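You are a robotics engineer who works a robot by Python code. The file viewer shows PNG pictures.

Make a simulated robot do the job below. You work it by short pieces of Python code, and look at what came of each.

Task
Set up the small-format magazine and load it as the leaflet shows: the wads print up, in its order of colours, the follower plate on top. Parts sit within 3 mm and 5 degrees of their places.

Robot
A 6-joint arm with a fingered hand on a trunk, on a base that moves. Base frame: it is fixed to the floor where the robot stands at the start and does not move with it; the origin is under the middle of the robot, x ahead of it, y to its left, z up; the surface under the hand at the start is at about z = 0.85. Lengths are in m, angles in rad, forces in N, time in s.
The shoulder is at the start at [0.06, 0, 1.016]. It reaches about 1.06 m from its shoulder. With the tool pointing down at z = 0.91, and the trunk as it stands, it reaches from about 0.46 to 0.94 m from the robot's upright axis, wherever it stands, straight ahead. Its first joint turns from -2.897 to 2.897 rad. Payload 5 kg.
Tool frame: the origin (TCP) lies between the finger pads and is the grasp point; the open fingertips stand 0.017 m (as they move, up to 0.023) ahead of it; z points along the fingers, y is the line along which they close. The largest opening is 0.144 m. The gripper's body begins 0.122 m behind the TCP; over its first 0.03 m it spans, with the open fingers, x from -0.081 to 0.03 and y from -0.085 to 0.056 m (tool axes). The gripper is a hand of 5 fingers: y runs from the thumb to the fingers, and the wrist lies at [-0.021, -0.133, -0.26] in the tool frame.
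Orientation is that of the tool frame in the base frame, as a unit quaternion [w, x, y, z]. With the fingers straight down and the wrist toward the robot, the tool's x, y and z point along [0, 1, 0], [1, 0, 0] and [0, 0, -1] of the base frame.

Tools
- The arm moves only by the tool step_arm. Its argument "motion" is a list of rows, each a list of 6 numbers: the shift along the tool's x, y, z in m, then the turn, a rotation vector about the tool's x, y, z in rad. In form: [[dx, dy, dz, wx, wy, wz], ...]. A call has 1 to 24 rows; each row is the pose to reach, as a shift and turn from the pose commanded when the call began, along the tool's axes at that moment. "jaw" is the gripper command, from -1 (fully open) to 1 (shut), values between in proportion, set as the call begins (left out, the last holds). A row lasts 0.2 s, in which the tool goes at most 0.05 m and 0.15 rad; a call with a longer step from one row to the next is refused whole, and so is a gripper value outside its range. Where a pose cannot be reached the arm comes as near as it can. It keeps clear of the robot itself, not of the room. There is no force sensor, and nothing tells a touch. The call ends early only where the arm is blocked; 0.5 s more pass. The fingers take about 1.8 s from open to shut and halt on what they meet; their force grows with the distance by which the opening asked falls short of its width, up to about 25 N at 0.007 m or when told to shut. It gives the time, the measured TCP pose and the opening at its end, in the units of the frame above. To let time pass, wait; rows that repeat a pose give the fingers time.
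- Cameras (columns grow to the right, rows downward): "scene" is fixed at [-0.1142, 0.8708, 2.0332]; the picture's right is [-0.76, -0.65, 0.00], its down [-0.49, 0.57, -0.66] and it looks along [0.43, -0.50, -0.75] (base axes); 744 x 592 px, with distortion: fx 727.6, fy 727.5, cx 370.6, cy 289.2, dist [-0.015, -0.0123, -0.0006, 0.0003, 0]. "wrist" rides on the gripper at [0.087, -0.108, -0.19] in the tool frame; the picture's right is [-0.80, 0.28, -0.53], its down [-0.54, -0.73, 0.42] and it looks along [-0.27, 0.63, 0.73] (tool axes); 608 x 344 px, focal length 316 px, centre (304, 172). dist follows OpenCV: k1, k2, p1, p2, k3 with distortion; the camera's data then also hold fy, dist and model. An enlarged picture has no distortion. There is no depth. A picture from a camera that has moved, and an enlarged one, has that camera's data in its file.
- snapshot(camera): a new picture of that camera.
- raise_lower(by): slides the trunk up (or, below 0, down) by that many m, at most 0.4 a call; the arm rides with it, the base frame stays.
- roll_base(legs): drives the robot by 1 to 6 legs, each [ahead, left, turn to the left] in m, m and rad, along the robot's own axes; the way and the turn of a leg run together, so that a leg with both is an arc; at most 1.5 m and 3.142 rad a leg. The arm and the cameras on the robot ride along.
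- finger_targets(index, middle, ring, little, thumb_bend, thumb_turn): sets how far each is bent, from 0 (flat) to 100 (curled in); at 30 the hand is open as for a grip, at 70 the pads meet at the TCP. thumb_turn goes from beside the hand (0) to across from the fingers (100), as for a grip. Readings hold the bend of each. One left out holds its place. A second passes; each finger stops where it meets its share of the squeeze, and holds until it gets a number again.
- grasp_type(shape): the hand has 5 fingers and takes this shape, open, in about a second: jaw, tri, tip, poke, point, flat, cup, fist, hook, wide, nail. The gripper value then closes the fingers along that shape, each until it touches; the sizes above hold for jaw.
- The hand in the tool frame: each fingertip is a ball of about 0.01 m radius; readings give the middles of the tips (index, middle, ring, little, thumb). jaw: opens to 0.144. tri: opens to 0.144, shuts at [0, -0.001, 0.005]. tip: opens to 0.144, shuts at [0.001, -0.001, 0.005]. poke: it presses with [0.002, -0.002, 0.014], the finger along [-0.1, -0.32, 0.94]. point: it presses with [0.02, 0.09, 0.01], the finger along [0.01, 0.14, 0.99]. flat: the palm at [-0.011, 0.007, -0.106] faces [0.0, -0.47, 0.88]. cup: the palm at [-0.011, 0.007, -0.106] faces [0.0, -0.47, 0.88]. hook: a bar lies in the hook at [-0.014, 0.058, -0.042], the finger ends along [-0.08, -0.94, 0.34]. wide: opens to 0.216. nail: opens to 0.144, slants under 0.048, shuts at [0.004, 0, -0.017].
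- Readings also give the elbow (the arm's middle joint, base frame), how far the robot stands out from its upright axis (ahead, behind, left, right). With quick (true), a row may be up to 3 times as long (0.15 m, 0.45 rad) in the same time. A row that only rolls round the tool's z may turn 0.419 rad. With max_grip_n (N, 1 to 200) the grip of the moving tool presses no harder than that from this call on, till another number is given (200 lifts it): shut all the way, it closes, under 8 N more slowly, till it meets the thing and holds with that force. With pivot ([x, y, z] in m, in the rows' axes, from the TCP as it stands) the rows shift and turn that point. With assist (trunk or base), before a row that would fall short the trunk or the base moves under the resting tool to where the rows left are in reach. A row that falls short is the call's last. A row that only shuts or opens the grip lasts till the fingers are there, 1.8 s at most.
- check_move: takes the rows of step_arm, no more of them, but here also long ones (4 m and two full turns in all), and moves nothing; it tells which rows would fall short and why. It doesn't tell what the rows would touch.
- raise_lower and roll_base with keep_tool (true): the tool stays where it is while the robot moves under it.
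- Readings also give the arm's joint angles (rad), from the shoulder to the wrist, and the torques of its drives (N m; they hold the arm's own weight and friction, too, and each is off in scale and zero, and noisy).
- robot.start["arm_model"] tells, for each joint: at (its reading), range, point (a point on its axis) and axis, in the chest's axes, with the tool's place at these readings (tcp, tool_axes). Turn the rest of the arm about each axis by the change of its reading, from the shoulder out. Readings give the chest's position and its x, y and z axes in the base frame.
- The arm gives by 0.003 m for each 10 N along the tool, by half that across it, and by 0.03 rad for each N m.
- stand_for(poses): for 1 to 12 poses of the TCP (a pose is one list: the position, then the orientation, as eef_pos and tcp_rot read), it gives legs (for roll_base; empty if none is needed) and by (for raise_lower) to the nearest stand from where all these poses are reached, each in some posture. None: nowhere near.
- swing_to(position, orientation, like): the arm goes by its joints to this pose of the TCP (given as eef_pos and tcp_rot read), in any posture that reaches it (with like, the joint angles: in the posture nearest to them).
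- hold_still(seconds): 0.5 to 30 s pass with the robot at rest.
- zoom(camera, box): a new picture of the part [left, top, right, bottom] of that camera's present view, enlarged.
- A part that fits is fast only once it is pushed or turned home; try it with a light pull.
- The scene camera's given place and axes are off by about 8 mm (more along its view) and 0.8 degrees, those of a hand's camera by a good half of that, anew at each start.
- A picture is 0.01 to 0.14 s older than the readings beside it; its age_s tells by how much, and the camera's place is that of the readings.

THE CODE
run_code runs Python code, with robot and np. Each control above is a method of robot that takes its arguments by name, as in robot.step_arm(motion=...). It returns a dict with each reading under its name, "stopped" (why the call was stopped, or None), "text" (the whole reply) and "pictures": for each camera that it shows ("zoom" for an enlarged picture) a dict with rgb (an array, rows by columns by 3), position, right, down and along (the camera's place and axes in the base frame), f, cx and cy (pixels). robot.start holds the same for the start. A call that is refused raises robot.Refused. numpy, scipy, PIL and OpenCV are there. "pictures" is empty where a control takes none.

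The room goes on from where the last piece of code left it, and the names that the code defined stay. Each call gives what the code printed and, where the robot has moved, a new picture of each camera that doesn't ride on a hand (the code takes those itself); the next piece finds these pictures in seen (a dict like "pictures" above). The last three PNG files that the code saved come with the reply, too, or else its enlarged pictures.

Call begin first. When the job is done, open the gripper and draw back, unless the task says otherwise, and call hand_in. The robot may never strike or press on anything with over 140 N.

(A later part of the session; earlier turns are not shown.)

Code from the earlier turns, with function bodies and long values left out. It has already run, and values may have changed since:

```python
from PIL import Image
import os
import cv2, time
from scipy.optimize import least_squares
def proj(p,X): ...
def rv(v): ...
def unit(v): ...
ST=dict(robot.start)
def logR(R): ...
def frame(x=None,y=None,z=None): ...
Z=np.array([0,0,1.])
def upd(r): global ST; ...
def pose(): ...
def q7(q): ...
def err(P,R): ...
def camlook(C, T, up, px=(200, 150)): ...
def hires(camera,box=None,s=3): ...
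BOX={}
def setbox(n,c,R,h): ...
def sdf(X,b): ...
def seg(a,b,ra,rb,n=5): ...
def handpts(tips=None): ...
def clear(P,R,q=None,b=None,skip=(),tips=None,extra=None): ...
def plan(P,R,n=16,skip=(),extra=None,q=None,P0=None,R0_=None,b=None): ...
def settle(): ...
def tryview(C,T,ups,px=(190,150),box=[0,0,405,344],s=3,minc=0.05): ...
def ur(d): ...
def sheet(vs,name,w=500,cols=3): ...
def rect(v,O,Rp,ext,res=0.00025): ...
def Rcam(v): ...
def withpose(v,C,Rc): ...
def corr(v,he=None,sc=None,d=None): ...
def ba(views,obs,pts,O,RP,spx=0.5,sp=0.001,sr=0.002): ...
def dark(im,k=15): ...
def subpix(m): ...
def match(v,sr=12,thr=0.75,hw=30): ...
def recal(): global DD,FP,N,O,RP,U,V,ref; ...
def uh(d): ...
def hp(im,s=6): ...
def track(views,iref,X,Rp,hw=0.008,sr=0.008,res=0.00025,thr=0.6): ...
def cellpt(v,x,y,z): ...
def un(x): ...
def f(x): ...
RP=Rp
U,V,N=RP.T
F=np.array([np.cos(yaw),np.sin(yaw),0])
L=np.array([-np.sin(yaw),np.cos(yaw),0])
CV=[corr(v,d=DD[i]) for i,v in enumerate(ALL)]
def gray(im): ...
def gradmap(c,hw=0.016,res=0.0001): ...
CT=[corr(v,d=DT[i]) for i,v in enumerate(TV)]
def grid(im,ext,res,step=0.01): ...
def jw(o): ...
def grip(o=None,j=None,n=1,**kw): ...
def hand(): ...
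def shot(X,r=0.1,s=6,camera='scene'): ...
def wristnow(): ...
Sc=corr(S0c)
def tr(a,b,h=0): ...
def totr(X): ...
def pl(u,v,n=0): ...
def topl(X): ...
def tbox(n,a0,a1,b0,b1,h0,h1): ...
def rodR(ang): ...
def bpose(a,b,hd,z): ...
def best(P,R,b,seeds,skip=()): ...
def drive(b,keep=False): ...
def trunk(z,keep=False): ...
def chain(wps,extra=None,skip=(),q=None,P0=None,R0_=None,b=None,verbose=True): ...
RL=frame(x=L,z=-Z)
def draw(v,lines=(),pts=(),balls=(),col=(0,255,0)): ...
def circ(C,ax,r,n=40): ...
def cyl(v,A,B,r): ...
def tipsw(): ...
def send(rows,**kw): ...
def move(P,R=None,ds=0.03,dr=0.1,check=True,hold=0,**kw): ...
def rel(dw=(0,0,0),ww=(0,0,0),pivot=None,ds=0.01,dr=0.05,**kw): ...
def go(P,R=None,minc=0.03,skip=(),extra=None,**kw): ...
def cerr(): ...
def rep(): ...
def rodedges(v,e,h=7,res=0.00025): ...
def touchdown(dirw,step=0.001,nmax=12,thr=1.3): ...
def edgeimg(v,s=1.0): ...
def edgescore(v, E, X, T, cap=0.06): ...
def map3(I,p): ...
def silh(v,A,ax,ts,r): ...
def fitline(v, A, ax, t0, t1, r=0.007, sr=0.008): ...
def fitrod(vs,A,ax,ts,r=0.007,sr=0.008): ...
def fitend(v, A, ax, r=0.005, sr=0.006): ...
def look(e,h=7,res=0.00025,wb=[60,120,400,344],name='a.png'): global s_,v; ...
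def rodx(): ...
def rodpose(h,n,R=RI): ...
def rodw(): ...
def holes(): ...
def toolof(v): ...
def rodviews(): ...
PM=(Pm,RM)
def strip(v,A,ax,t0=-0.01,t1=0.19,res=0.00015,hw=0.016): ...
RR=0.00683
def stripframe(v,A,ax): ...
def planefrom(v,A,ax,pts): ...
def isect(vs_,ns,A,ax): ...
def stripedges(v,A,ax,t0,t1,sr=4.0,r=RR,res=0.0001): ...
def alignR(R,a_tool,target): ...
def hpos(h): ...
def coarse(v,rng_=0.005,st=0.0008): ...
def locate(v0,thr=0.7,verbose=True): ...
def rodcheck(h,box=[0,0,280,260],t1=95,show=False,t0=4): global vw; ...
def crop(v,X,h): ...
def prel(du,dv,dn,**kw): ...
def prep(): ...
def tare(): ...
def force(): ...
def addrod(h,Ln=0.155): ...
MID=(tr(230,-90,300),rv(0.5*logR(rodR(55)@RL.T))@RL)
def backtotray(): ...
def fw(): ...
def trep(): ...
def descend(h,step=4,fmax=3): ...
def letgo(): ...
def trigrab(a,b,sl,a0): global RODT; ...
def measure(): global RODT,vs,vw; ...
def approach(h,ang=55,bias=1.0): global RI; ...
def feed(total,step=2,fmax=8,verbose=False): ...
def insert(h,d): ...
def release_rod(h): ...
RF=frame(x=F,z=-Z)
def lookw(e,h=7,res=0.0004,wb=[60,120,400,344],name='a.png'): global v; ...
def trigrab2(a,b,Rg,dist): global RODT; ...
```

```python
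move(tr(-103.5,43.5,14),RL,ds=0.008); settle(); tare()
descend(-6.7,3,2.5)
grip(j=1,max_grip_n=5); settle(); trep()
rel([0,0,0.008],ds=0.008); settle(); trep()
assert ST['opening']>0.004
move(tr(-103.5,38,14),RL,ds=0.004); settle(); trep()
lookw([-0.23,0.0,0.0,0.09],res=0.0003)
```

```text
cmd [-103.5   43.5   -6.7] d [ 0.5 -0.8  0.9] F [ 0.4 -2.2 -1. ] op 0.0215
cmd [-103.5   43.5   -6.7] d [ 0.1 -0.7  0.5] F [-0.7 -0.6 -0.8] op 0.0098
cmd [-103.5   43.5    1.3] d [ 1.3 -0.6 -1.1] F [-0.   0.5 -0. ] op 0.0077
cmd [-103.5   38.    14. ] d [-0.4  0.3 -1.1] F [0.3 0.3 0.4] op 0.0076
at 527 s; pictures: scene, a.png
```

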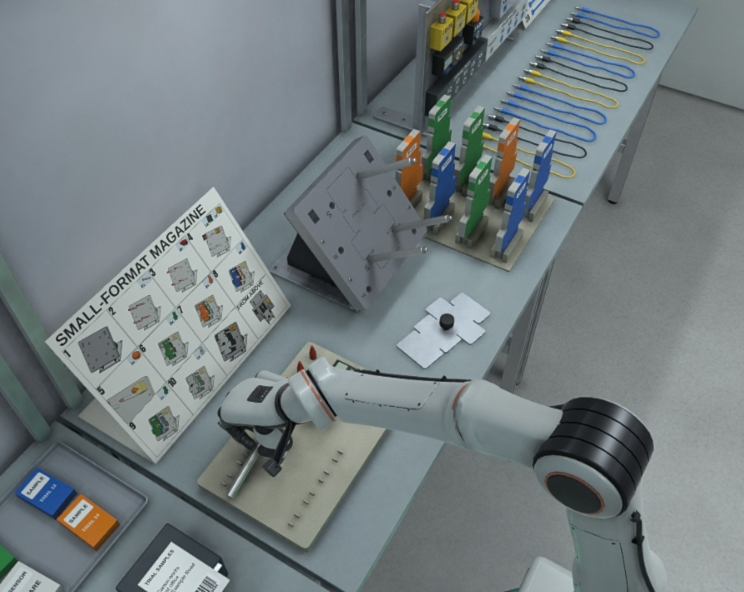

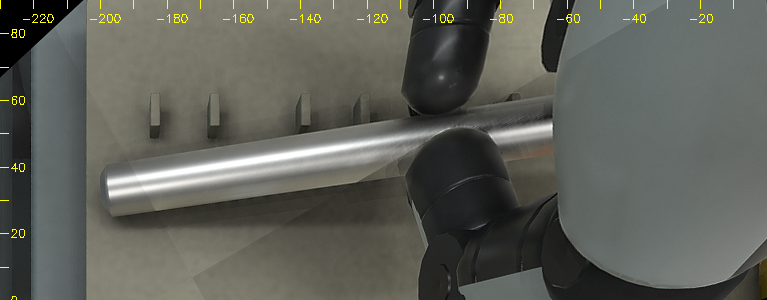

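```python
move(tr(-94,36,26),RL,ds=0.004)
for k in range(1,7):
    t=k/6; Rk=rv([0,0,-np.pi/2*t])@RL; E=tr(-186+36*t,33-23*t,26); move(E-0.092*Rk[:,0],Rk,ds=0.005,dr=0.05)
    if k in (2,4): settle(); print(ST['opening'])
settle(); trep()
lookw([-0.2,-0.09,-0.14,0.04],res=0.0003)
```

```text
0.0071
0.0071
cmd [-150.  -82.   26.] d [ 0.3 -1.9  1.4] F [ 6.8 -6.9  3.3] op 0.0071
at 540 s; pictures: scene, a.png
```

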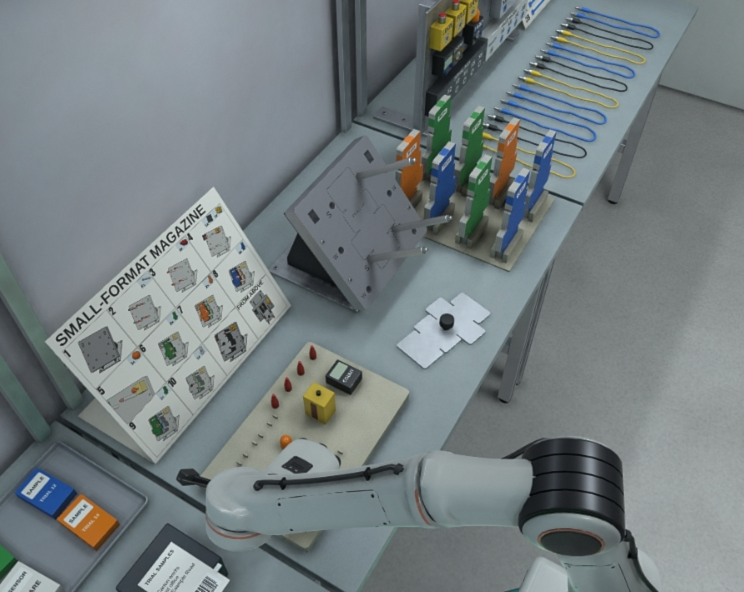

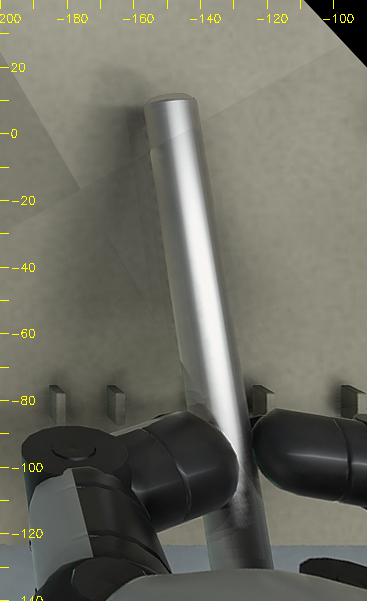

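```python
move(tr(-150,-124,14),RF,ds=0.004); move(tr(-150,-124,4),RF,ds=0.003); settle(); tare()
descend(-5,1.5,1.3)
lookw([-0.19,-0.11,-0.18,0.0],res=0.0003)
```

```text
cmd [-150. -124.   -5.] d [ 1.6 -1.1  2.4] F [-0.5  0.4 -3.3] op 0.008
touch
at 550 s; pictures: scene, a.png
```

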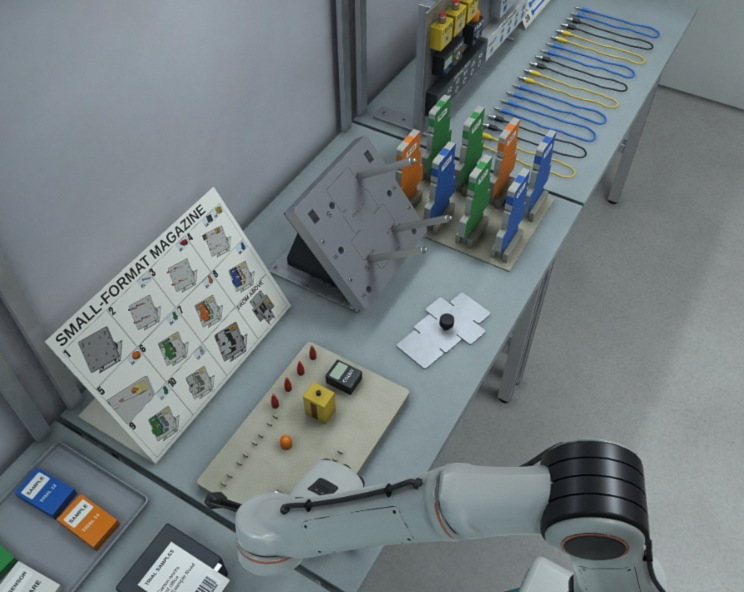

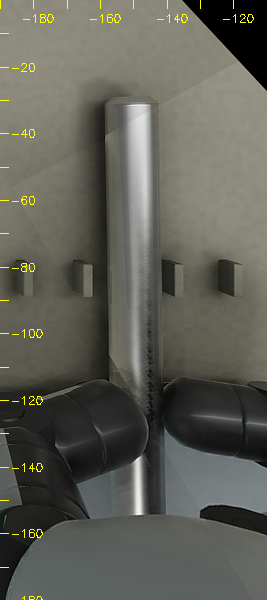

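```python
rel([0,0,0.002]); rel(0.002*F); rel([0,0,-0.001]); letgo()
upd(robot.grasp_type(shape='tri')); grip(0.028,max_grip_n=25)
move(tr(-150,-154,35),RF,ds=0.012); settle()
lookw([-0.19,-0.11,-0.18,0.0],res=0.0003)
```

```text
at 564 s; pictures: scene, a.png
```

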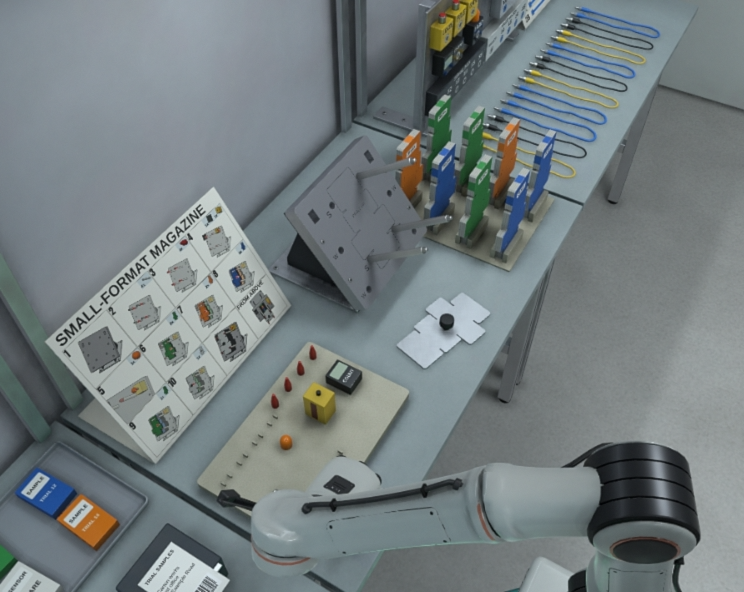

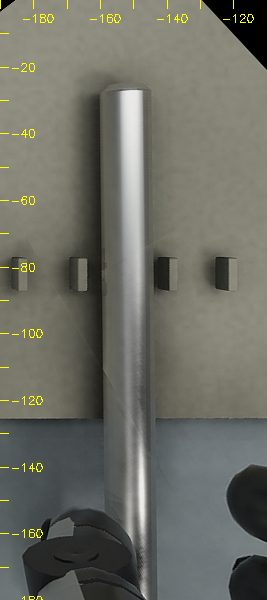

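```python
trigrab2(-150.6,-154,rv([0,0,0.009])@RF,128.8)
go(tr(50,-120,280),rv(0.5*logR(MID[1]@RF.T))@RF,extra=rodx(),ds=0.02,dr=0.07)
go(*MID,extra=rodx(),ds=0.02,dr=0.07)
print(plan(*PM,extra=rodx()))
measure(); os.rename('a.png','b.png')
d=approach('ul',bias=0.5)
```

```text
tri 0.0083 [68.0, 68.0, 100.0, 100.0, 67.0, 100.0] [[0.0117, 0.0144, 0.0064], [-0.0122, 0.0143, 0.0048], [-0.0362, -0.0076, -0.0929], [-0.0519, -0.0085, -0.0997], [0.0001, -0.0148, 0.0033]]
(array([ 0.299 ,  0.1636,  2.0474, -2.6492,  1.526 ,  1.7175]), {'s': 0.15, 'j2': -0.17, 'c': (0.065, 'rod_ll')})
edges [-4.63  0.2   6.87] 1.97
edges [-2.89 -0.97  6.96] 1.56
[array([ 0.1285, -0.005 ,  0.0082]), array([-0.9983,  0.0421, -0.0398])] [0.0002 0.0004 0.003 ]
   [ 0.23  0.37  1.46 -2.13  1.58  0.76] {'s': 0.171, 'j2': 0.17, 'c': (0.068, 'rod_ll')}
   [ 0.21  0.52  1.32 -2.14  1.61  0.77] {'s': 0.155, 'j2': 0.38, 'c': (0.015, 'plate')}
   [ 0.2   0.67  1.16 -2.14  1.62  0.76] {'s': 0.136, 'j2': 0.53, 'c': (0.069, 'rod_ur')}
locate n 15 res 0.05 shift [ 0.5 -0.9  1.6] [ 1.7 -0.6  0.6]
edges [-0.5  -0.17  6.72] 1.87
end [ 0.05  0.37 19.4 ] tilt deg [0.34 0.03]
locate n 13 res 0.02 shift [ 1.5 -0.3 -0.5] [-0.6  0.4  0.4]
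edges [-0.55 -0.15  6.74] 1.88
end [-1.08 -0.79  5.48] tilt deg [0.38 0.25]
at 591 s; pictures: scene, b.png, a.png
```

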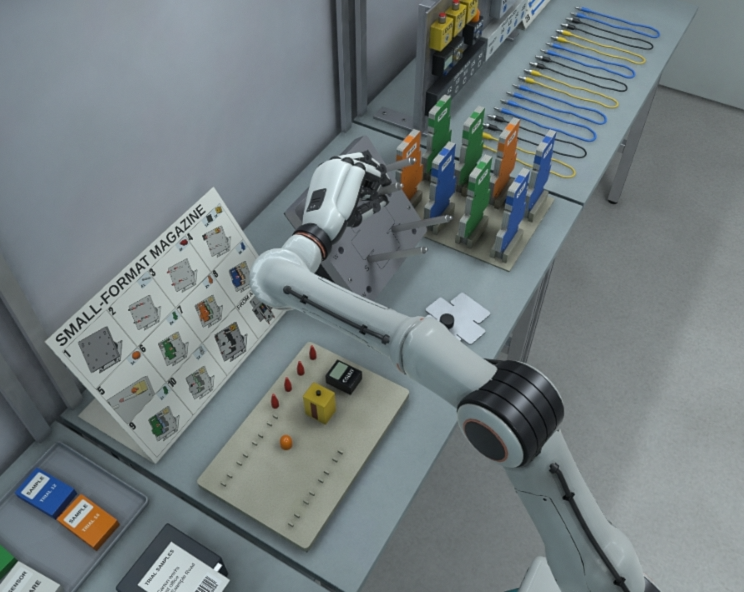

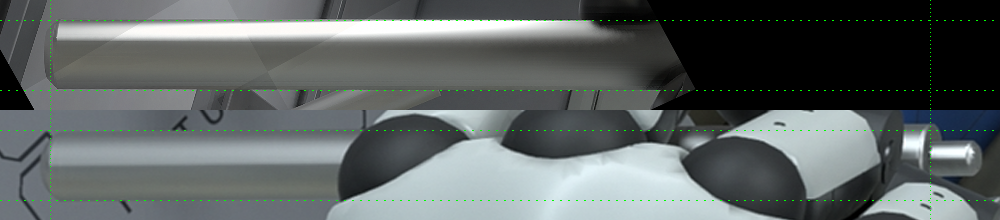

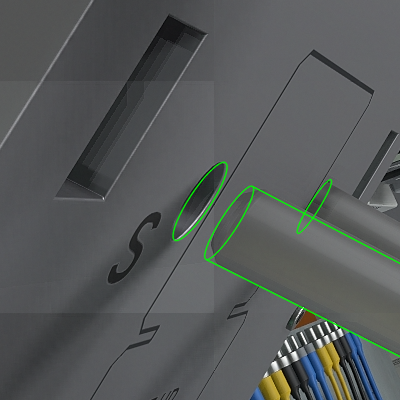

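```python
ok=insert('ul',d); print(ok)
if ok: release_rod('ul')
```

```text
[(6, [-0.8, 0.6, 0.2]), (8, [0.5, 0.2, 0.0]), (10, [0.1, 0.6, 0.4]), (12, [0.1, 0.5, 0.2])]
[(9, [0.2, 0.5, 0.3]), (12, [0.8, 0.5, 0.4]), (15, [0.0, 0.7, 0.7]), (18, [-1.4, 0.6, 1.3])]
[(4.5, [-0.9, 0.7, -1.3]), (6.0, [-0.3, 0.8, -4.9]), (7.5, [-0.6, 0.9, -6.3]), (9.0, [-0.8, 0.3, -8.1])]
locate n 5 res 0.04 shift [ 1.  -0.3  0.3] [-0.1  0.   1.5]
edges [-1.48 -0.62  6.88] 1.97
end [ -0.08  -0.34 -31.72] tilt deg [0.25 0.71]
True
locate n 14 res 0.03 shift [2.  0.1 0.8] [ 1.7 -0.8  2.3]
at 617 s; pictures: scene, a.png
```

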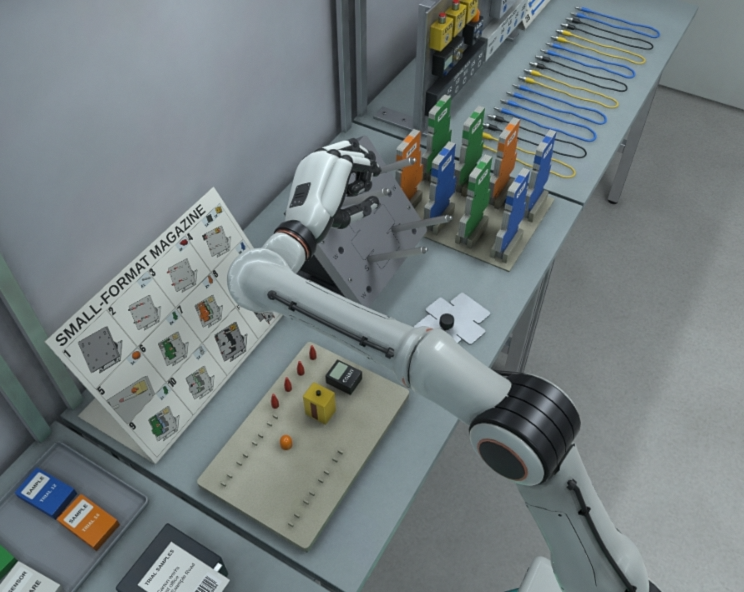

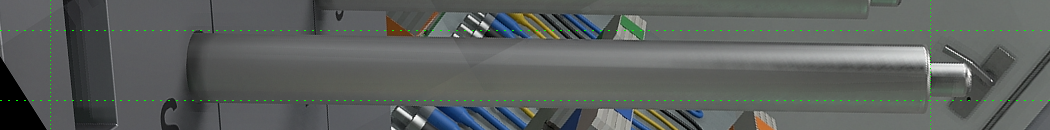

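```python
backtotray()
def red(im): im=im.astype(np.float32); return (im[...,0]-0.5*(im[...,1]+im[...,2]))/(im.sum(-1)/3+10)
def colmask(v,kind):
    im=v['rgb'].astype(np.float32); r,g,b=im[...,0],im[...,1],im[...,2]
    if kind=='red': return np.clip(((r-np.maximum(g,b))/(r+12)-0.12)/0.3,0,1)
    if kind=='orange': return np.clip(((r-b)/(r+12)-0.3)/0.3,0,1)*(r>1.35*g)
def revsil(v,A,ax,prof,shape=None,ss=1):
    pts=np.vstack([circ(A+ax*t/1000,ax,r/1000,48) for t,r in prof]); return cv2.convexHull(proj(v,pts).astype(np.float32))[:,0]
def hullpts(h,n=120):
    h=np.vstack([h,h[:1]]); s=np.r_[0,np.cumsum(np.linalg.norm(np.diff(h,axis=0),axis=1))]; t=np.linspace(0,s[-1],n,endpoint=False)
    return np.c_[np.interp(t,s,h[:,0]),np.interp(t,s,h[:,1])]
def contour(v,kind,X,rad=0.03):
    m=(cv2.GaussianBlur(colmask(v,kind),(0,0),0.7)>0.5).astype(np.uint8); m=cv2.morphologyEx(m,cv2.MORPH_OPEN,np.ones((3,3),np.uint8))
    cs=[c for c in cv2.findContours(m,cv2.RETR_EXTERNAL,cv2.CHAIN_APPROX_NONE)[0] if len(c)>30]; p=proj(v,X)[0]
    c=max(cs,key=lambda c:cv2.pointPolygonTest(c,(float(p[0]),float(p[1])),True)); return c[:,0].astype(np.float32)
def sdist(h,pts): 
    h=h.reshape(-1,1,2); return np.array([cv2.pointPolygonTest(h,(float(x),float(y)),True) for x,y in pts])
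caps0=[(-6,70),(35,70),(76,70),(117,70)]
cont=[[hullpts(cv2.convexHull(contour(v,'red',tr(a,b,12)))[:,0],50) for v in CT] for a,b in caps0]
def f(x):
    prof=[(0,x[0]),(x[1],x[0]),(x[2],x[3])]
    return np.concatenate([sdist(revsil(v,tr(x[4+2*i],x[5+2*i]),Z,prof),cont[i][j])-0.5 for i in range(4) for j,v in enumerate(CT)])
s=least_squares(f,np.r_[7,15,33,2.5,np.ravel(caps0)].astype(float),diff_step=None,jac=lambda x:np.array([(f(x+d)-f(x-d))/0.1 for d in np.eye(12)*0.05]).T,loss='soft_l1'); print(s.x,np.abs(s.fun).mean())
CAPP=[(0,s.x[0]),(s.x[1],s.x[0]),(s.x[2],s.x[3])]; CAPS=s.x[4:].reshape(4,2)
z_=shot(tr(-30,35,15),0.07,6)
Image.fromarray(np.hstack([rect(x,tr(a,b,0),stripframe(x,tr(a,b,0),Z)[:,[1,0,2]],[-.02,.02,-.012,.048],0.00012)[:490,:330] for x,(a,b) in [(CV[2],CAPS[3]),(z_,CAPS[0]),(z_,(-63.5,6.5))]])).save('a.png')
```

```text
[  6.89    14.166   35.4221   2.7494  -8.6782  71.387   33.4072  71.3783  75.455   71.3716 117.474   71.3318] 0.21052402619273342
at 623 s; pictures: scene, a.png
```

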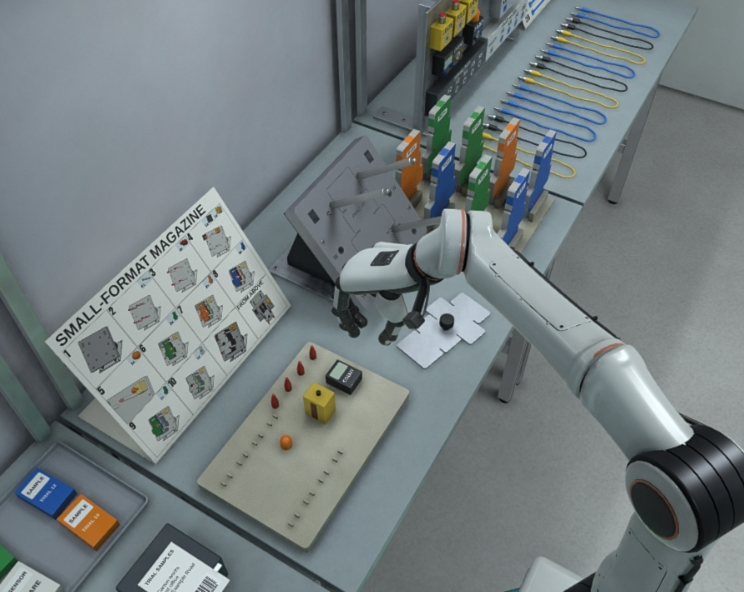

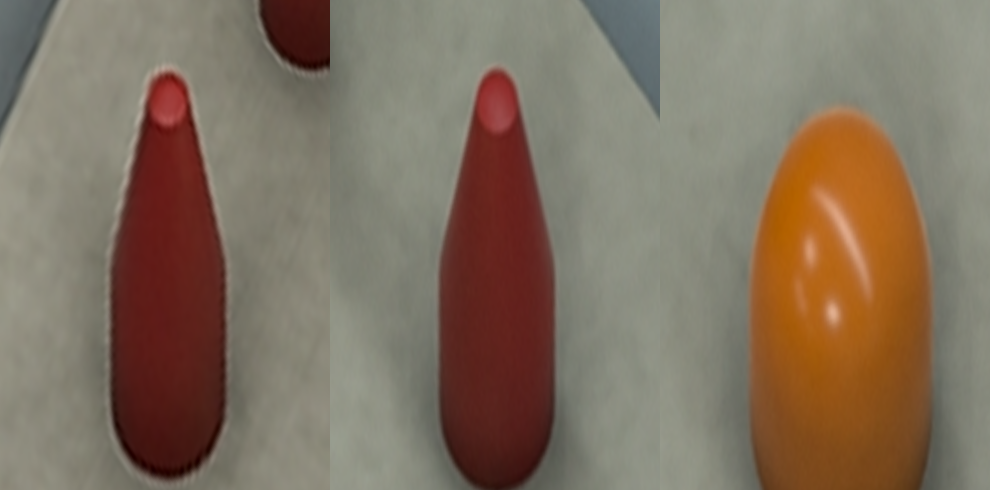

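```python
BOX.pop('caps'); 
RC=frame(y=V,z=-N)
def cappose(h,n,R=RC): return hpos(h)-0.0038*V+(n/1000+0.016)*N,R
Pk=tr(*CAPS[3],17)
q=chain([(Pk+0.1*Z,RL),(Pk,RL)])
MC=(tr(230,-150,300),rv(0.5*logR(RC@RL.T))@RL)
for h in ('ur','ul','lr','ll'):
    print(h); chain([(tr(100,0,200),RL),MC,cappose(h,210),cappose(h,145)],q=q,P0=Pk,R0_=RL)
```

```text
[ 0.45  0.35  1.49  0.17  0.86 -0.89] {'s': 0.163, 'j2': -0.03, 'c': (0.05, 'plate')}
   [ 0.45  0.44  1.63  0.36  0.63 -0.99] {'s': 0.153, 'j2': 0.36, 'c': (-0.013, 'tray')}
ur
   [ 0.48  0.12  1.59  0.09  1.02 -0.91] {'s': 0.156, 'j2': 0.12, 'c': (-0.002, 'tray')}
   [ 1.08 -0.13  1.83  0.75  1.28 -1.81] {'s': 0.178, 'j2': -0.13, 'c': (0.105, 'rod_ul')}
   [ 1.14  0.44  1.32  1.26  1.35 -2.15] {'s': 0.151, 'j2': -0.1, 'c': (0.057, 'rod_ur')}
   [ 1.06  0.53  1.29  1.33  1.27 -2.19] {'s': 0.146, 'j2': 0.45, 'c': (0.004, 'rod_ur')}
ul
   [ 0.48  0.12  1.59  0.09  1.02 -0.91] {'s': 0.156, 'j2': 0.12, 'c': (-0.002, 'tray')}
   [ 1.08 -0.13  1.83  0.75  1.28 -1.81] {'s': 0.178, 'j2': -0.13, 'c': (0.105, 'rod_ul')}
   [ 1.06  0.19  1.66  1.35  1.27 -2.23] {'s': 0.186, 'j2': -0.12, 'c': (0.057, 'rod_ul')}
   [ 0.98  0.29  1.63  1.45  1.19 -2.3 ] {'s': 0.179, 'j2': 0.19, 'c': (0.004, 'rod_ul')}
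lr
   [ 0.48  0.12  1.59  0.09  1.02 -0.91] {'s': 0.156, 'j2': 0.12, 'c': (-0.002, 'tray')}
   [ 1.08 -0.13  1.83  0.75  1.28 -1.81] {'s': 0.178, 'j2': -0.13, 'c': (0.105, 'rod_ul')}
   [ 1.27  0.43  1.6   1.24  1.54 -2.5 ] {'s': 0.187, 'j2': -0.11, 'c': (0.057, 'rod_lr')}
   [ 1.19  0.52  1.57  1.33  1.46 -2.54] {'s': 0.182, 'j2': 0.43, 'c': (0.004, 'rod_lr')}
ll
   [ 0.48  0.12  1.59  0.09  1.02 -0.91] {'s': 0.156, 'j2': 0.12, 'c': (-0.002, 'tray')}
   [ 1.08 -0.13  1.83  0.75  1.28 -1.81] {'s': 0.178, 'j2': -0.13, 'c': (0.105, 'rod_ul')}
   [ 1.21  0.19  1.93  1.31  1.49 -2.58] {'s': 0.204, 'j2': -0.12, 'c': (0.057, 'rod_ll')}
   [ 1.11  0.29  1.9   1.43  1.42 -2.65] {'s': 0.213, 'j2': 0.19, 'c': (0.004, 'rod_ll')}
at 623 s; pictures: none, as the robot has not moved
```

```python
def caphover(i,yw=0):
    Rg=rv([0,0,np.radians(yw)])@RL; c=tr(*CAPS[i],0)-0.003*Rg[:,1]
    grip(0.024,max_grip_n=25); go(c+0.12*Z,Rg,minc=0.02); move(c+0.06*Z,Rg,ds=0.015); settle(); tare()
    return Rg
def capview(A,ax,prof=None,r=0.035,name='a.png',w=500):
    prof=CAPP if prof is None else prof
    vs_=[shot(A+0.015*ax,r,5.9,'wrist'),shot(A+0.015*ax,max(r,0.045),6)]; ims=[]
    for x in vs_:
        im=x['rgb'].copy(); cv2.polylines(im,[np.round(revsil(x,A,ax,prof)*16).astype(np.int32)],True,(0,255,0),1,cv2.LINE_AA,4); ims.append(dict(rgb=im))
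    sheet(ims,name,w,2); return vs_
caphover(3); descend(18,6,2.5)
capview(tr(*CAPS[3]),Z);
```

```text
cmd [117.5  68.3  18. ] d [ 0.4 -0.8 -1.1] F [-0.2 -1.5  0.9] op 0.0244
at 635 s; pictures: scene, a.png
```

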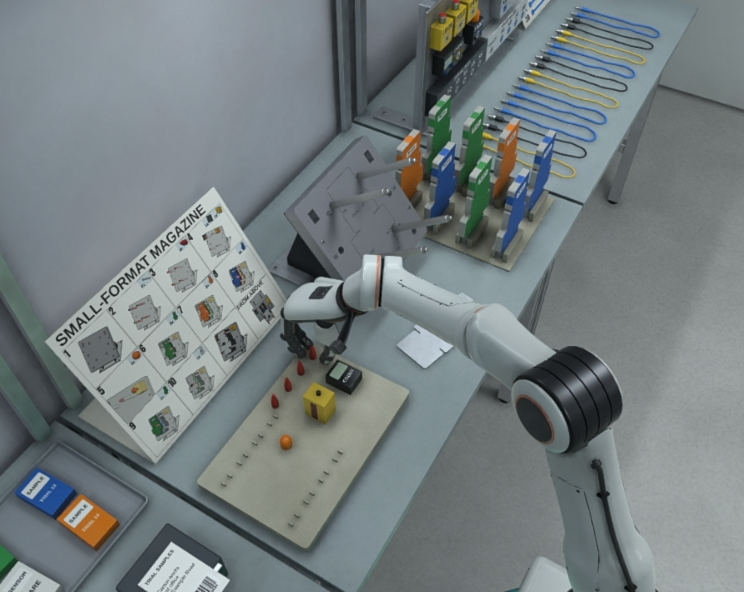

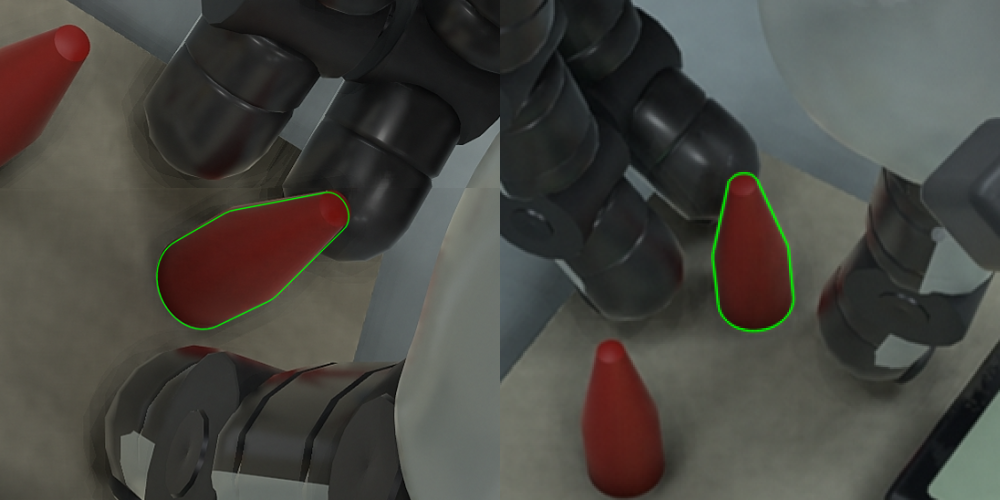

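```python
grip(0.014); grip(j=1,max_grip_n=5); settle(); hand(); trep()
Pt,Rt=pose(); CAPT=[Rt.T@(tr(*CAPS[3])-Pt),Rt.T@Z]; print(CAPT)
rel([0,0,0.012],ds=0.003); settle(); trep()
rel([0,0,0.03],ds=0.008); settle(); trep()
def capw(): P,R=pose(); return P+R@CAPT[0],R@CAPT[1]
capview(*capw());
```

```text
tri 0.0038 [68.0, 69.0, 98.0, 99.0, 68.0, 100.0] [[0.0117, 0.0106, 0.0065], [-0.0137, 0.0115, 0.0058], [-0.0346, -0.009, -0.0859], [-0.0514, -0.0101, -0.0936], [0.0001, -0.0133, 0.0038]]
cmd [117.5  68.3  18. ] d [ 0.2 -0.7 -1.1] F [ 0.4 -1.2  0.4] op 0.0038
[array([0.0002, 0.0036, 0.0169]), array([-0.0003,  0.0028, -1.    ])]
cmd [117.5  68.3  30. ] d [ 0.5  0.1 -0.5] F [-0.  -0.6  0.5] op 0.0037
cmd [117.5  68.3  60. ] d [0.3 2.3 0.4] F [ 0.1 -0.1 -0.1] op 0.0037
at 640 s; pictures: scene, a.png
```

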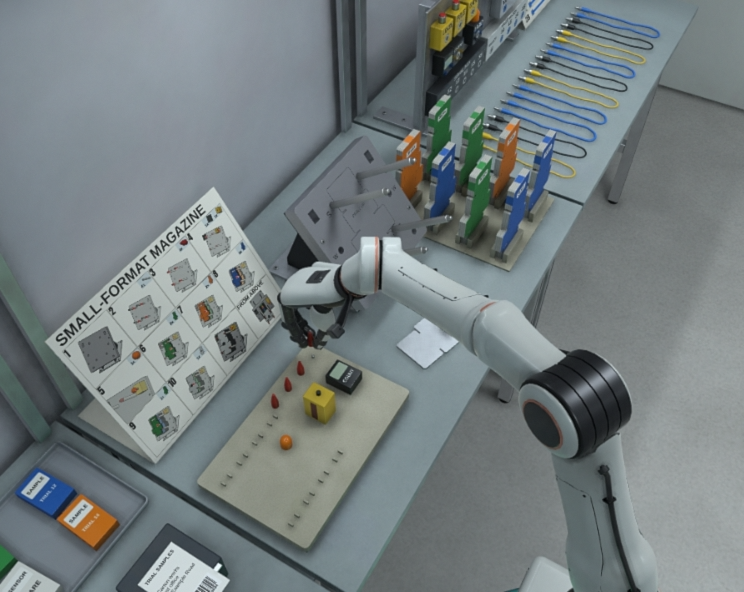

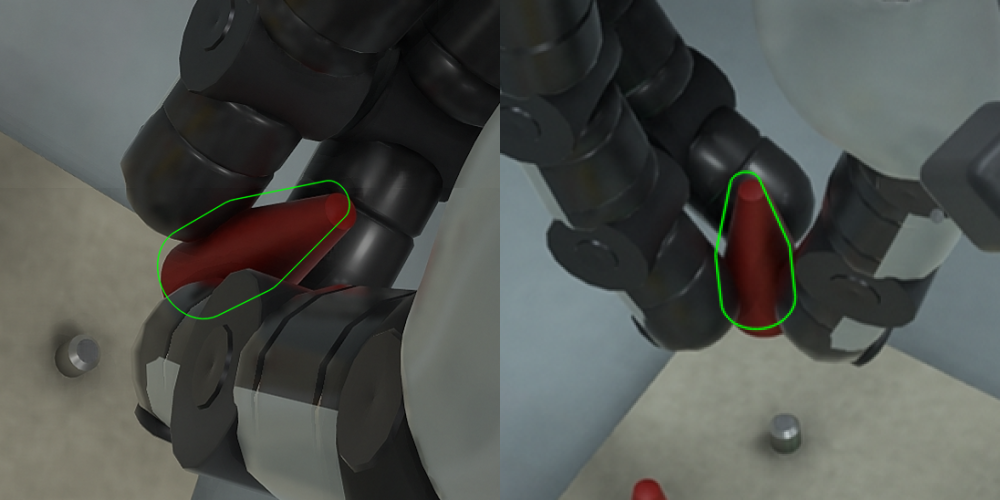

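```python
def maskpts(v,kind,A,ax,prof,band=0.003):
    m=(cv2.GaussianBlur(colmask(v,kind),(0,0),0.7)>0.5).astype(np.uint8); m=cv2.morphologyEx(m,cv2.MORPH_OPEN,np.ones((3,3),np.uint8))
    cs=cv2.findContours(m,cv2.RETR_EXTERNAL,cv2.CHAIN_APPROX_NONE)[0]; h=revsil(v,A,ax,prof); k=v['f']/np.linalg.norm(A-v['position'])
    cs=[c for c in cs if len(c)>30 and cv2.pointPolygonTest(h.reshape(-1,1,2),tuple(map(float,c[:,0].mean(0))),True)>0]
    p=np.vstack([c[:,0] for c in cs]).astype(np.float32); p=p[::max(1,len(p)//160)]
    return p[np.abs(sdist(h,p))<band*k],k/1000
def fitrev(vs_,T,prof,kind,sz=0.7,st=4):
    Pt,Rt=toolof(vs_[0]); A0=Pt+Rt@T[0]; a0=Rt@T[1]; D=[maskpts(v,kind,A0,a0,prof) for v in vs_]
    def un(x):
        a=unit(T[1]+np.array([x[3],x[4],0])/57.3); return T[0]+x[:3]/1000,a
    def f(x,c):
        p,a=un(x); r=[]
        for i,(v,(pts,k)) in enumerate(zip(vs_,D)):
            A=Pt+Rt@p+(0 if i==0 else (x[5]*v['right']+x[6]*v['down'])/1000)
            d=(sdist(revsil(v,A,Rt@a,prof),pts)-0.5)/k; cc=np.where(d>0,c,2*c); r.append(np.sign(d)*np.sqrt(d*d/(1+d*d/cc**2))/0.3)
        return np.r_[np.concatenate(r),x[:2]/2,x[2]/sz,x[3:5]/st,x[5:7]/1.0]
    bestx=None
    for x0 in ([0,0,0],[0,-1.2,0],[1,0,0],[-1,0,0],[0,1.2,0]):
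        x=np.r_[x0,0,0,0,0].astype(float)
        for c in (0.6,0.25):
            s=least_squares(f,x,args=(c,),jac=lambda x,c:np.array([(f(x+d,c)-f(x-d,c))/0.06 for d in np.eye(7)*0.03]).T,max_nfev=15); x=s.x
        if bestx is None or s.cost<bestx[0]: bestx=(s.cost,x)
    x=bestx[1]; print('fit',np.round(x,2)); p,a=un(x); ims=[]
    for i,v in enumerate(vs_):
        A=Pt+Rt@p+(0 if i==0 else (x[5]*v['right']+x[6]*v['down'])/1000); im=v['rgb'].copy()
        cv2.polylines(im,[np.round(revsil(v,A,Rt@a,prof)*16).astype(np.int32)],True,(0,255,0),1,cv2.LINE_AA,4); ims.append(dict(rgb=im))
    sheet(ims,'a.png',450,2); return [p,a]
grip(j=1,max_grip_n=9); settle(); hand()
vs_=capview(*capw()); CAPT=fitrev(vs_,CAPT,CAPP,'red'); print(CAPT)
```

```text
tri 0.0027 [69.0, 69.0, 100.0, 100.0, 69.0, 100.0] [[0.013, 0.0108, 0.0057], [-0.012, 0.0113, 0.0059], [-0.0357, -0.0058, -0.0926], [-0.0538, -0.0074, -0.1], [-0.0006, -0.013, 0.0043]]
fit [-0.68 -0.89 -0.34 -0.44  1.99 -0.7   1.87]
[array([-0.0005,  0.0027,  0.0166]), array([-0.0079,  0.0375, -0.9993])]
at 642 s; pictures: scene, a.png
```

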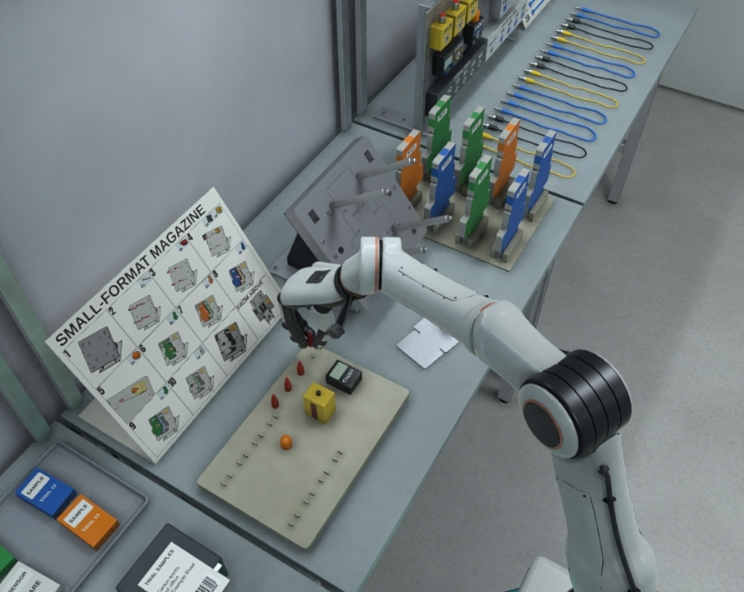

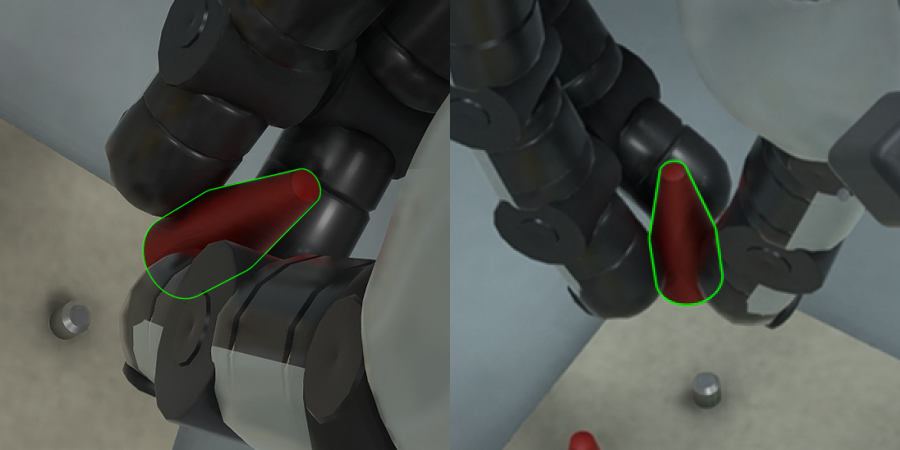

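```python
TIP={h:np.array([0,-3.8,145.]) for h in ('ul','ur','ll','lr')}
def rodaxis(h,t=None):
    t=TIP[h] if t is None else t; S=hpos(h)+RP@t/1000; return S,unit(S-(hpos(h)-0.015*N))
def cappose(h,gap,R0_=RC):
    S,ax=rodaxis(h); R=alignR(R0_,CAPT[1],ax); return S+gap/1000*ax-R@CAPT[0],R
def spig(v,h,t=None):
    S,ax=rodaxis(h,t); return cyl(v,S-0.1*ax,S,RR)+cyl(v,S,S+0.0085*ax,0.0033)
move(tr(100,0,200),RL); go(*MC); go(*cappose('ur',70)); go(*cappose('ur',30),minc=0.005,ds=0.012); settle()
vw0=corr(hires('wrist',[0,0,400,344],3)); vl=locate(vw0)
def relocate(v,vl): return withpose(v,vl['position'],Rcam(vl))
S,ax=rodaxis('ur'); vw=relocate(shot(S+0.01*ax,0.045,5.9,'wrist'),vl); vs=shot(S,0.06,6)
sheet([draw(vl,holes()),draw(vw,spig(vw,'ur')),draw(vs,spig(vs,'ur'))],'a.png',530,3)
```

```text
locate n 13 res 0.02 shift [ 0.  -0.2 -0.1] [ 0.8  0.9 -0.3]
at 650 s; pictures: scene, a.png
```

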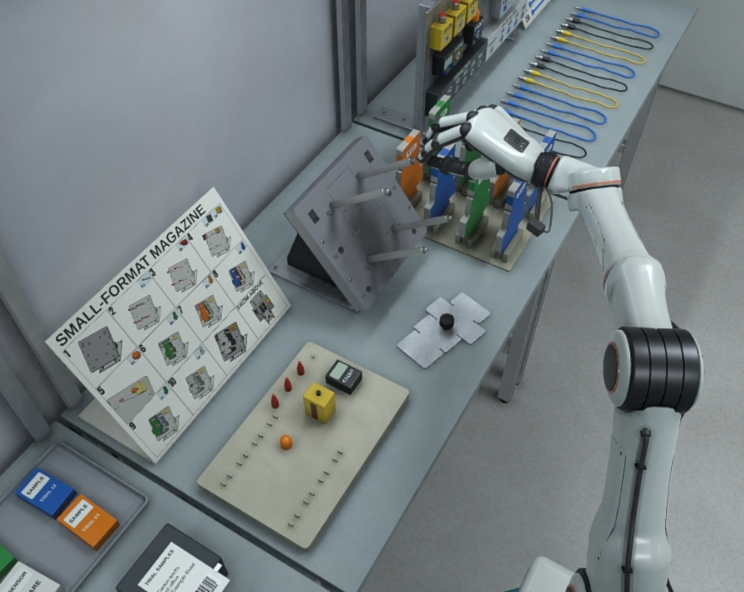

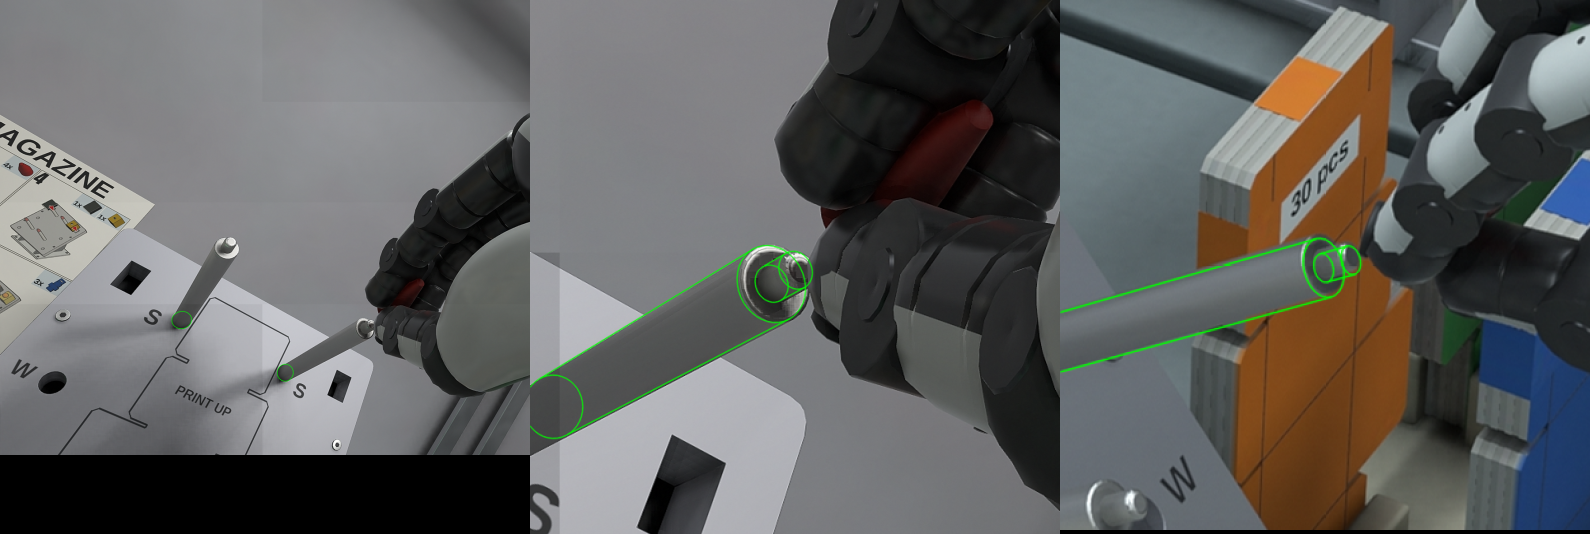

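```python
def fittip(h,vs_,sr=2.5):
    S,ax=rodaxis(h); rows=[];rhs=[]
    for v in vs_:
        e=stripedges(v,S,ax,-60,-8,sr=sr); s=stripframe(v,S,ax)[:,1]
        off=np.mean([e[0][1],e[1][1]])*160/(160-34); rows.append((RP.T@s)[:2]); rhs.append(off)
    d=np.linalg.lstsq(np.vstack([rows,np.eye(2)*0.1]),np.r_[rhs,0,0],rcond=None)[0]; TIP[h][:2]+=d; print(h,TIP[h])
def capstate(h,refit=False):
    global vl,vw,vs,CAPT
    vl=locate(corr(hires('wrist',[0,120,400,344],3)))
    if refit:
        S,ax=rodaxis(h); vw=relocate(shot(S-0.015*ax,0.055,5.9,'wrist'),vl); vs=shot(S-0.02*ax,0.06,6); fittip(h,[vw,vs])
        Pt,Rt=toolof(vl); vc=relocate(shot(Pt,0.035,5.9,'wrist'),vl); CAPT=fitrev([vc],CAPT,CAPP,'red',sz=0.3,st=1.5)
    Pt,Rt=toolof(vl); S,ax=rodaxis(h); d=Pt+Rt@CAPT[0]-S; g=d@ax; lat=RP.T@(d-g*ax)*1000
    print('lateral',np.round(lat[:2],2),'gap',round(g*1000,1),'tilt',np.round(np.degrees(RP.T@(Rt@CAPT[1]-ax))[:2],1)); return lat,g*1000
lat,g=capstate('ur',True)
```

```text
locate n 13 res 0.03 shift [-0.  -0.2 -0.1] [ 0.8  1.  -0.4]
edges [-0.23 -0.23  6.93] 2.0
edges [0.05 0.79 6.81] 1.85
ur [  0.5869  -3.4841 145.    ]
fit [ 0.26  4.   -0.05 -0.03  0.2   0.    0.  ]
lateral [-1.08  3.65] gap 27.2 tilt [0.1 0.2]
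at 650 s; pictures: a.png
```

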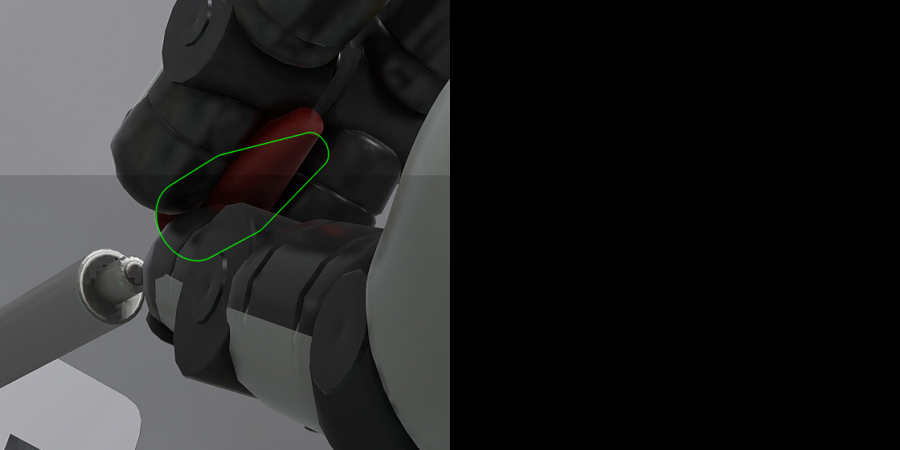

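```python
rel(0.03*N,ds=0.01); settle(); hand()
def fitcap(T,prof=None,kind='red',starts=((0,0),(0,10),(0,20),(0,28)),scene=False,zg=0.005):
    prof=CAPP if prof is None else prof
    P,R=pose(); vs_=[shot(P,0.035,5.9,'wrist')]+([shot(P,0.045,6)] if scene else []); Pt,Rt=toolof(vs_[0])
    hg=T[0][2]-zg   # height of the grip on the part
    G0=T[0]+T[1]*hg
    D=[]
    for v in vs_:
        m=(cv2.GaussianBlur(colmask(v,kind),(0,0),0.7)>0.5).astype(np.uint8); m=cv2.morphologyEx(m,cv2.MORPH_OPEN,np.ones((5,5),np.uint8))
        k=v['f']/np.linalg.norm(P-v['position'])/1000; c0=proj(v,Pt+Rt@(G0+0.006*T[1]))[0]
        cs=[c for c in cv2.findContours(m,cv2.RETR_EXTERNAL,cv2.CHAIN_APPROX_NONE)[0] if cv2.contourArea(c)>3*k*k and cv2.pointPolygonTest(c,tuple(map(float,c0)),True)>-14*k]
        p=np.vstack([c[:,0] for c in cs]).astype(np.float32); D.append((p[::max(1,len(p)//150)],k))
    def un(x):
        a=unit([np.tan(x[3]/57.3),np.tan(x[4]/57.3),-1]); return G0+x[:3]/1000-hg*a,a
    def f(x,c):
        p,a=un(x); r=[]
        for i,(v,(pts,k)) in enumerate(zip(vs_,D)):
            A=Pt+Rt@p+(0 if i==0 else (x[5]*v['right']+x[6]*v['down'])/1000)
            d=(sdist(revsil(v,A,Rt@a,prof),pts)-0.5)/k; cc=np.where(d>0,c,3*c); r.append(np.sign(d)*np.sqrt(d*d/(1+d*d/cc**2))/0.3)
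        return np.r_[np.concatenate(r),x[0]/0.6,x[1]/1.5,x[2]/1.2,x[3]/2.5,(x[4]-10)/15,x[5:7]/1.0]
    res=[]
    for tx,ty in starts:
        x=np.array([0,0,0,tx,ty,0,0.])
        for c in (1.0,0.25):
            s=least_squares(f,x,args=(c,),jac=lambda x,c:np.array([(f(x+d,c)-f(x-d,c))/0.06 for d in np.eye(7)*0.03]).T,max_nfev=25); x=s.x
        res.append((s.cost,x))
    x=min(res,key=lambda t:t[0])[1]; print('fit',np.round(x,2),[round(r[0]) for r in res]); p,a=un(x); ims=[]
    for i,v in enumerate(vs_):
        A=Pt+Rt@p+(0 if i==0 else (x[5]*v['right']+x[6]*v['down'])/1000); im=v['rgb'].copy()
        cv2.polylines(im,[np.round(revsil(v,A,Rt@a,prof)*16).astype(np.int32)],True,(0,255,0),1,cv2.LINE_AA,4); ims.append(dict(rgb=im))
    sheet(ims,'a.png',450,len(ims)); return [p,a]
CAP0=[np.array([-0.0003,0.003,0.0168]),np.array([0,0,-1.])]
print(fitcap(CAP0)); os.rename('a.png','b.png')
upd(robot.hold_still(seconds=6)); hand(); print(fitcap(CAP0))
```

```text
tri 0.0027 [70.0, 71.0, 100.0, 100.0, 69.0, 100.0] [[0.0131, 0.0085, 0.0056], [-0.0131, 0.0081, 0.0044], [-0.0357, -0.0058, -0.0926], [-0.0538, -0.0074, -0.1], [0.0004, -0.0084, 0.0021]]
fit [ 0.51  5.23 -0.95  1.7  17.99  0.    0.  ] [43, 44, 44, 44]
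[array([-0.0001,  0.0046,  0.0153]), array([ 0.0281,  0.3087, -0.9508])]
tri 0.0027 [70.0, 71.0, 100.0, 100.0, 69.0, 100.0] [[0.0131, 0.0085, 0.0056], [-0.0131, 0.0081, 0.0044], [-0.0357, -0.0058, -0.0926], [-0.0538, -0.0074, -0.1], [0.0004, -0.0084, 0.0021]]
fit [ 0.45  5.07 -0.88  2.15 17.32  0.    0.  ] [46, 46, 46, 46]
[array([-0.0003,  0.0046,  0.0154]), array([ 0.0358,  0.2976, -0.954 ])]
at 658 s; pictures: scene, b.png, a.png
```

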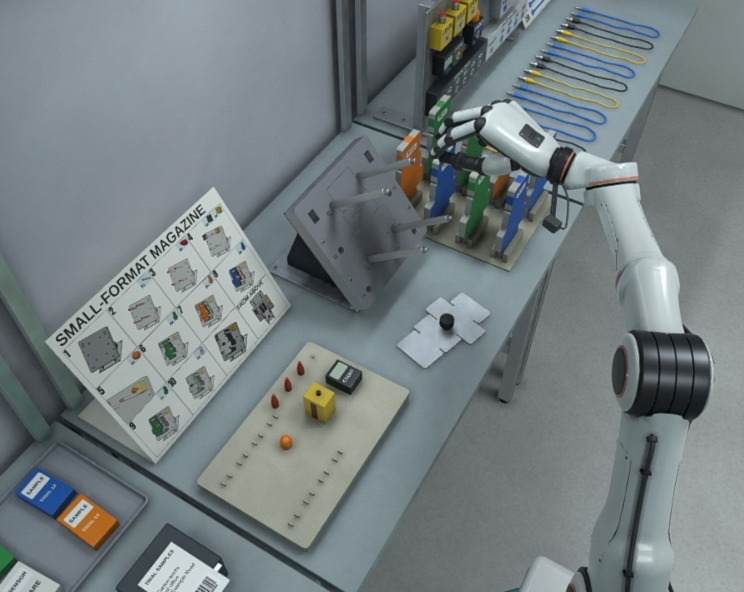

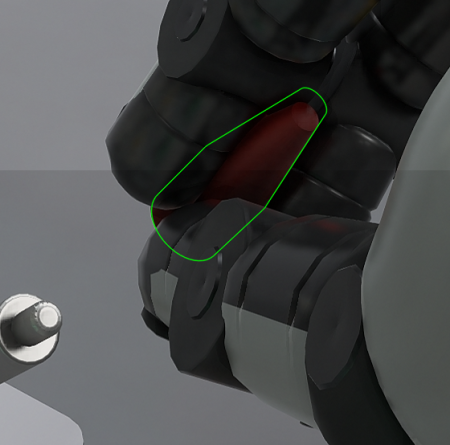

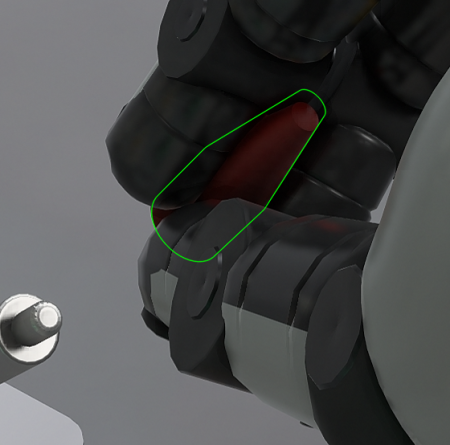

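```python
go(*MC)
Pv=tr(130,-130,330)
for zz,yy in [(L+0.2*F,Z),(L+0.2*F,F+Z),(L+0.2*F,F),(L+0.5*F+0.3*Z,Z)]:
    R=frame(z=zz,y=yy); Rm=rv(0.5*logR(R@MC[1].T))@MC[1]; print(np.round(R.T@unit(Pv-Sc['position']),2)); chain([(tr(200,-130,330),Rm),(Pv,R)])
```

```text
[-0.4  -0.75 -0.53]
   [ 1.14  0.36  1.55  0.73  2.31 -2.54] {'s': 0.178, 'j2': -0.1, 'c': (0.137, 'rod_ll')}
   None ('ik', 0.4375)
[-0.81 -0.26 -0.53]
   [ 1.14  0.28  1.55  0.74  2.05 -1.98] {'s': 0.188, 'j2': -0.1, 'c': (0.136, 'rod_ll')}
   [ 0.99  0.52  1.65  0.53  2.84 -2.43] {'s': 0.081, 'j2': 0.3, 'c': (0.091, 'rod_ll')}
[-0.75  0.4  -0.53]
   [ 1.11  0.22  1.48  0.6   1.87 -1.44] {'s': 0.178, 'j2': -0.11, 'c': (0.136, 'rod_ll')}
   [ 1.06  0.32  1.71  0.69  2.2  -1.25] {'s': 0.179, 'j2': 0.23, 'c': (0.098, 'rod_ll')}
[-0.52 -0.62 -0.59]
   [ 1.17  0.27  1.77  0.95  2.19 -2.57] {'s': 0.186, 'j2': -0.11, 'c': (0.137, 'rod_ll')}
   None ('ik', 0.4375)
at 660 s; pictures: scene
```

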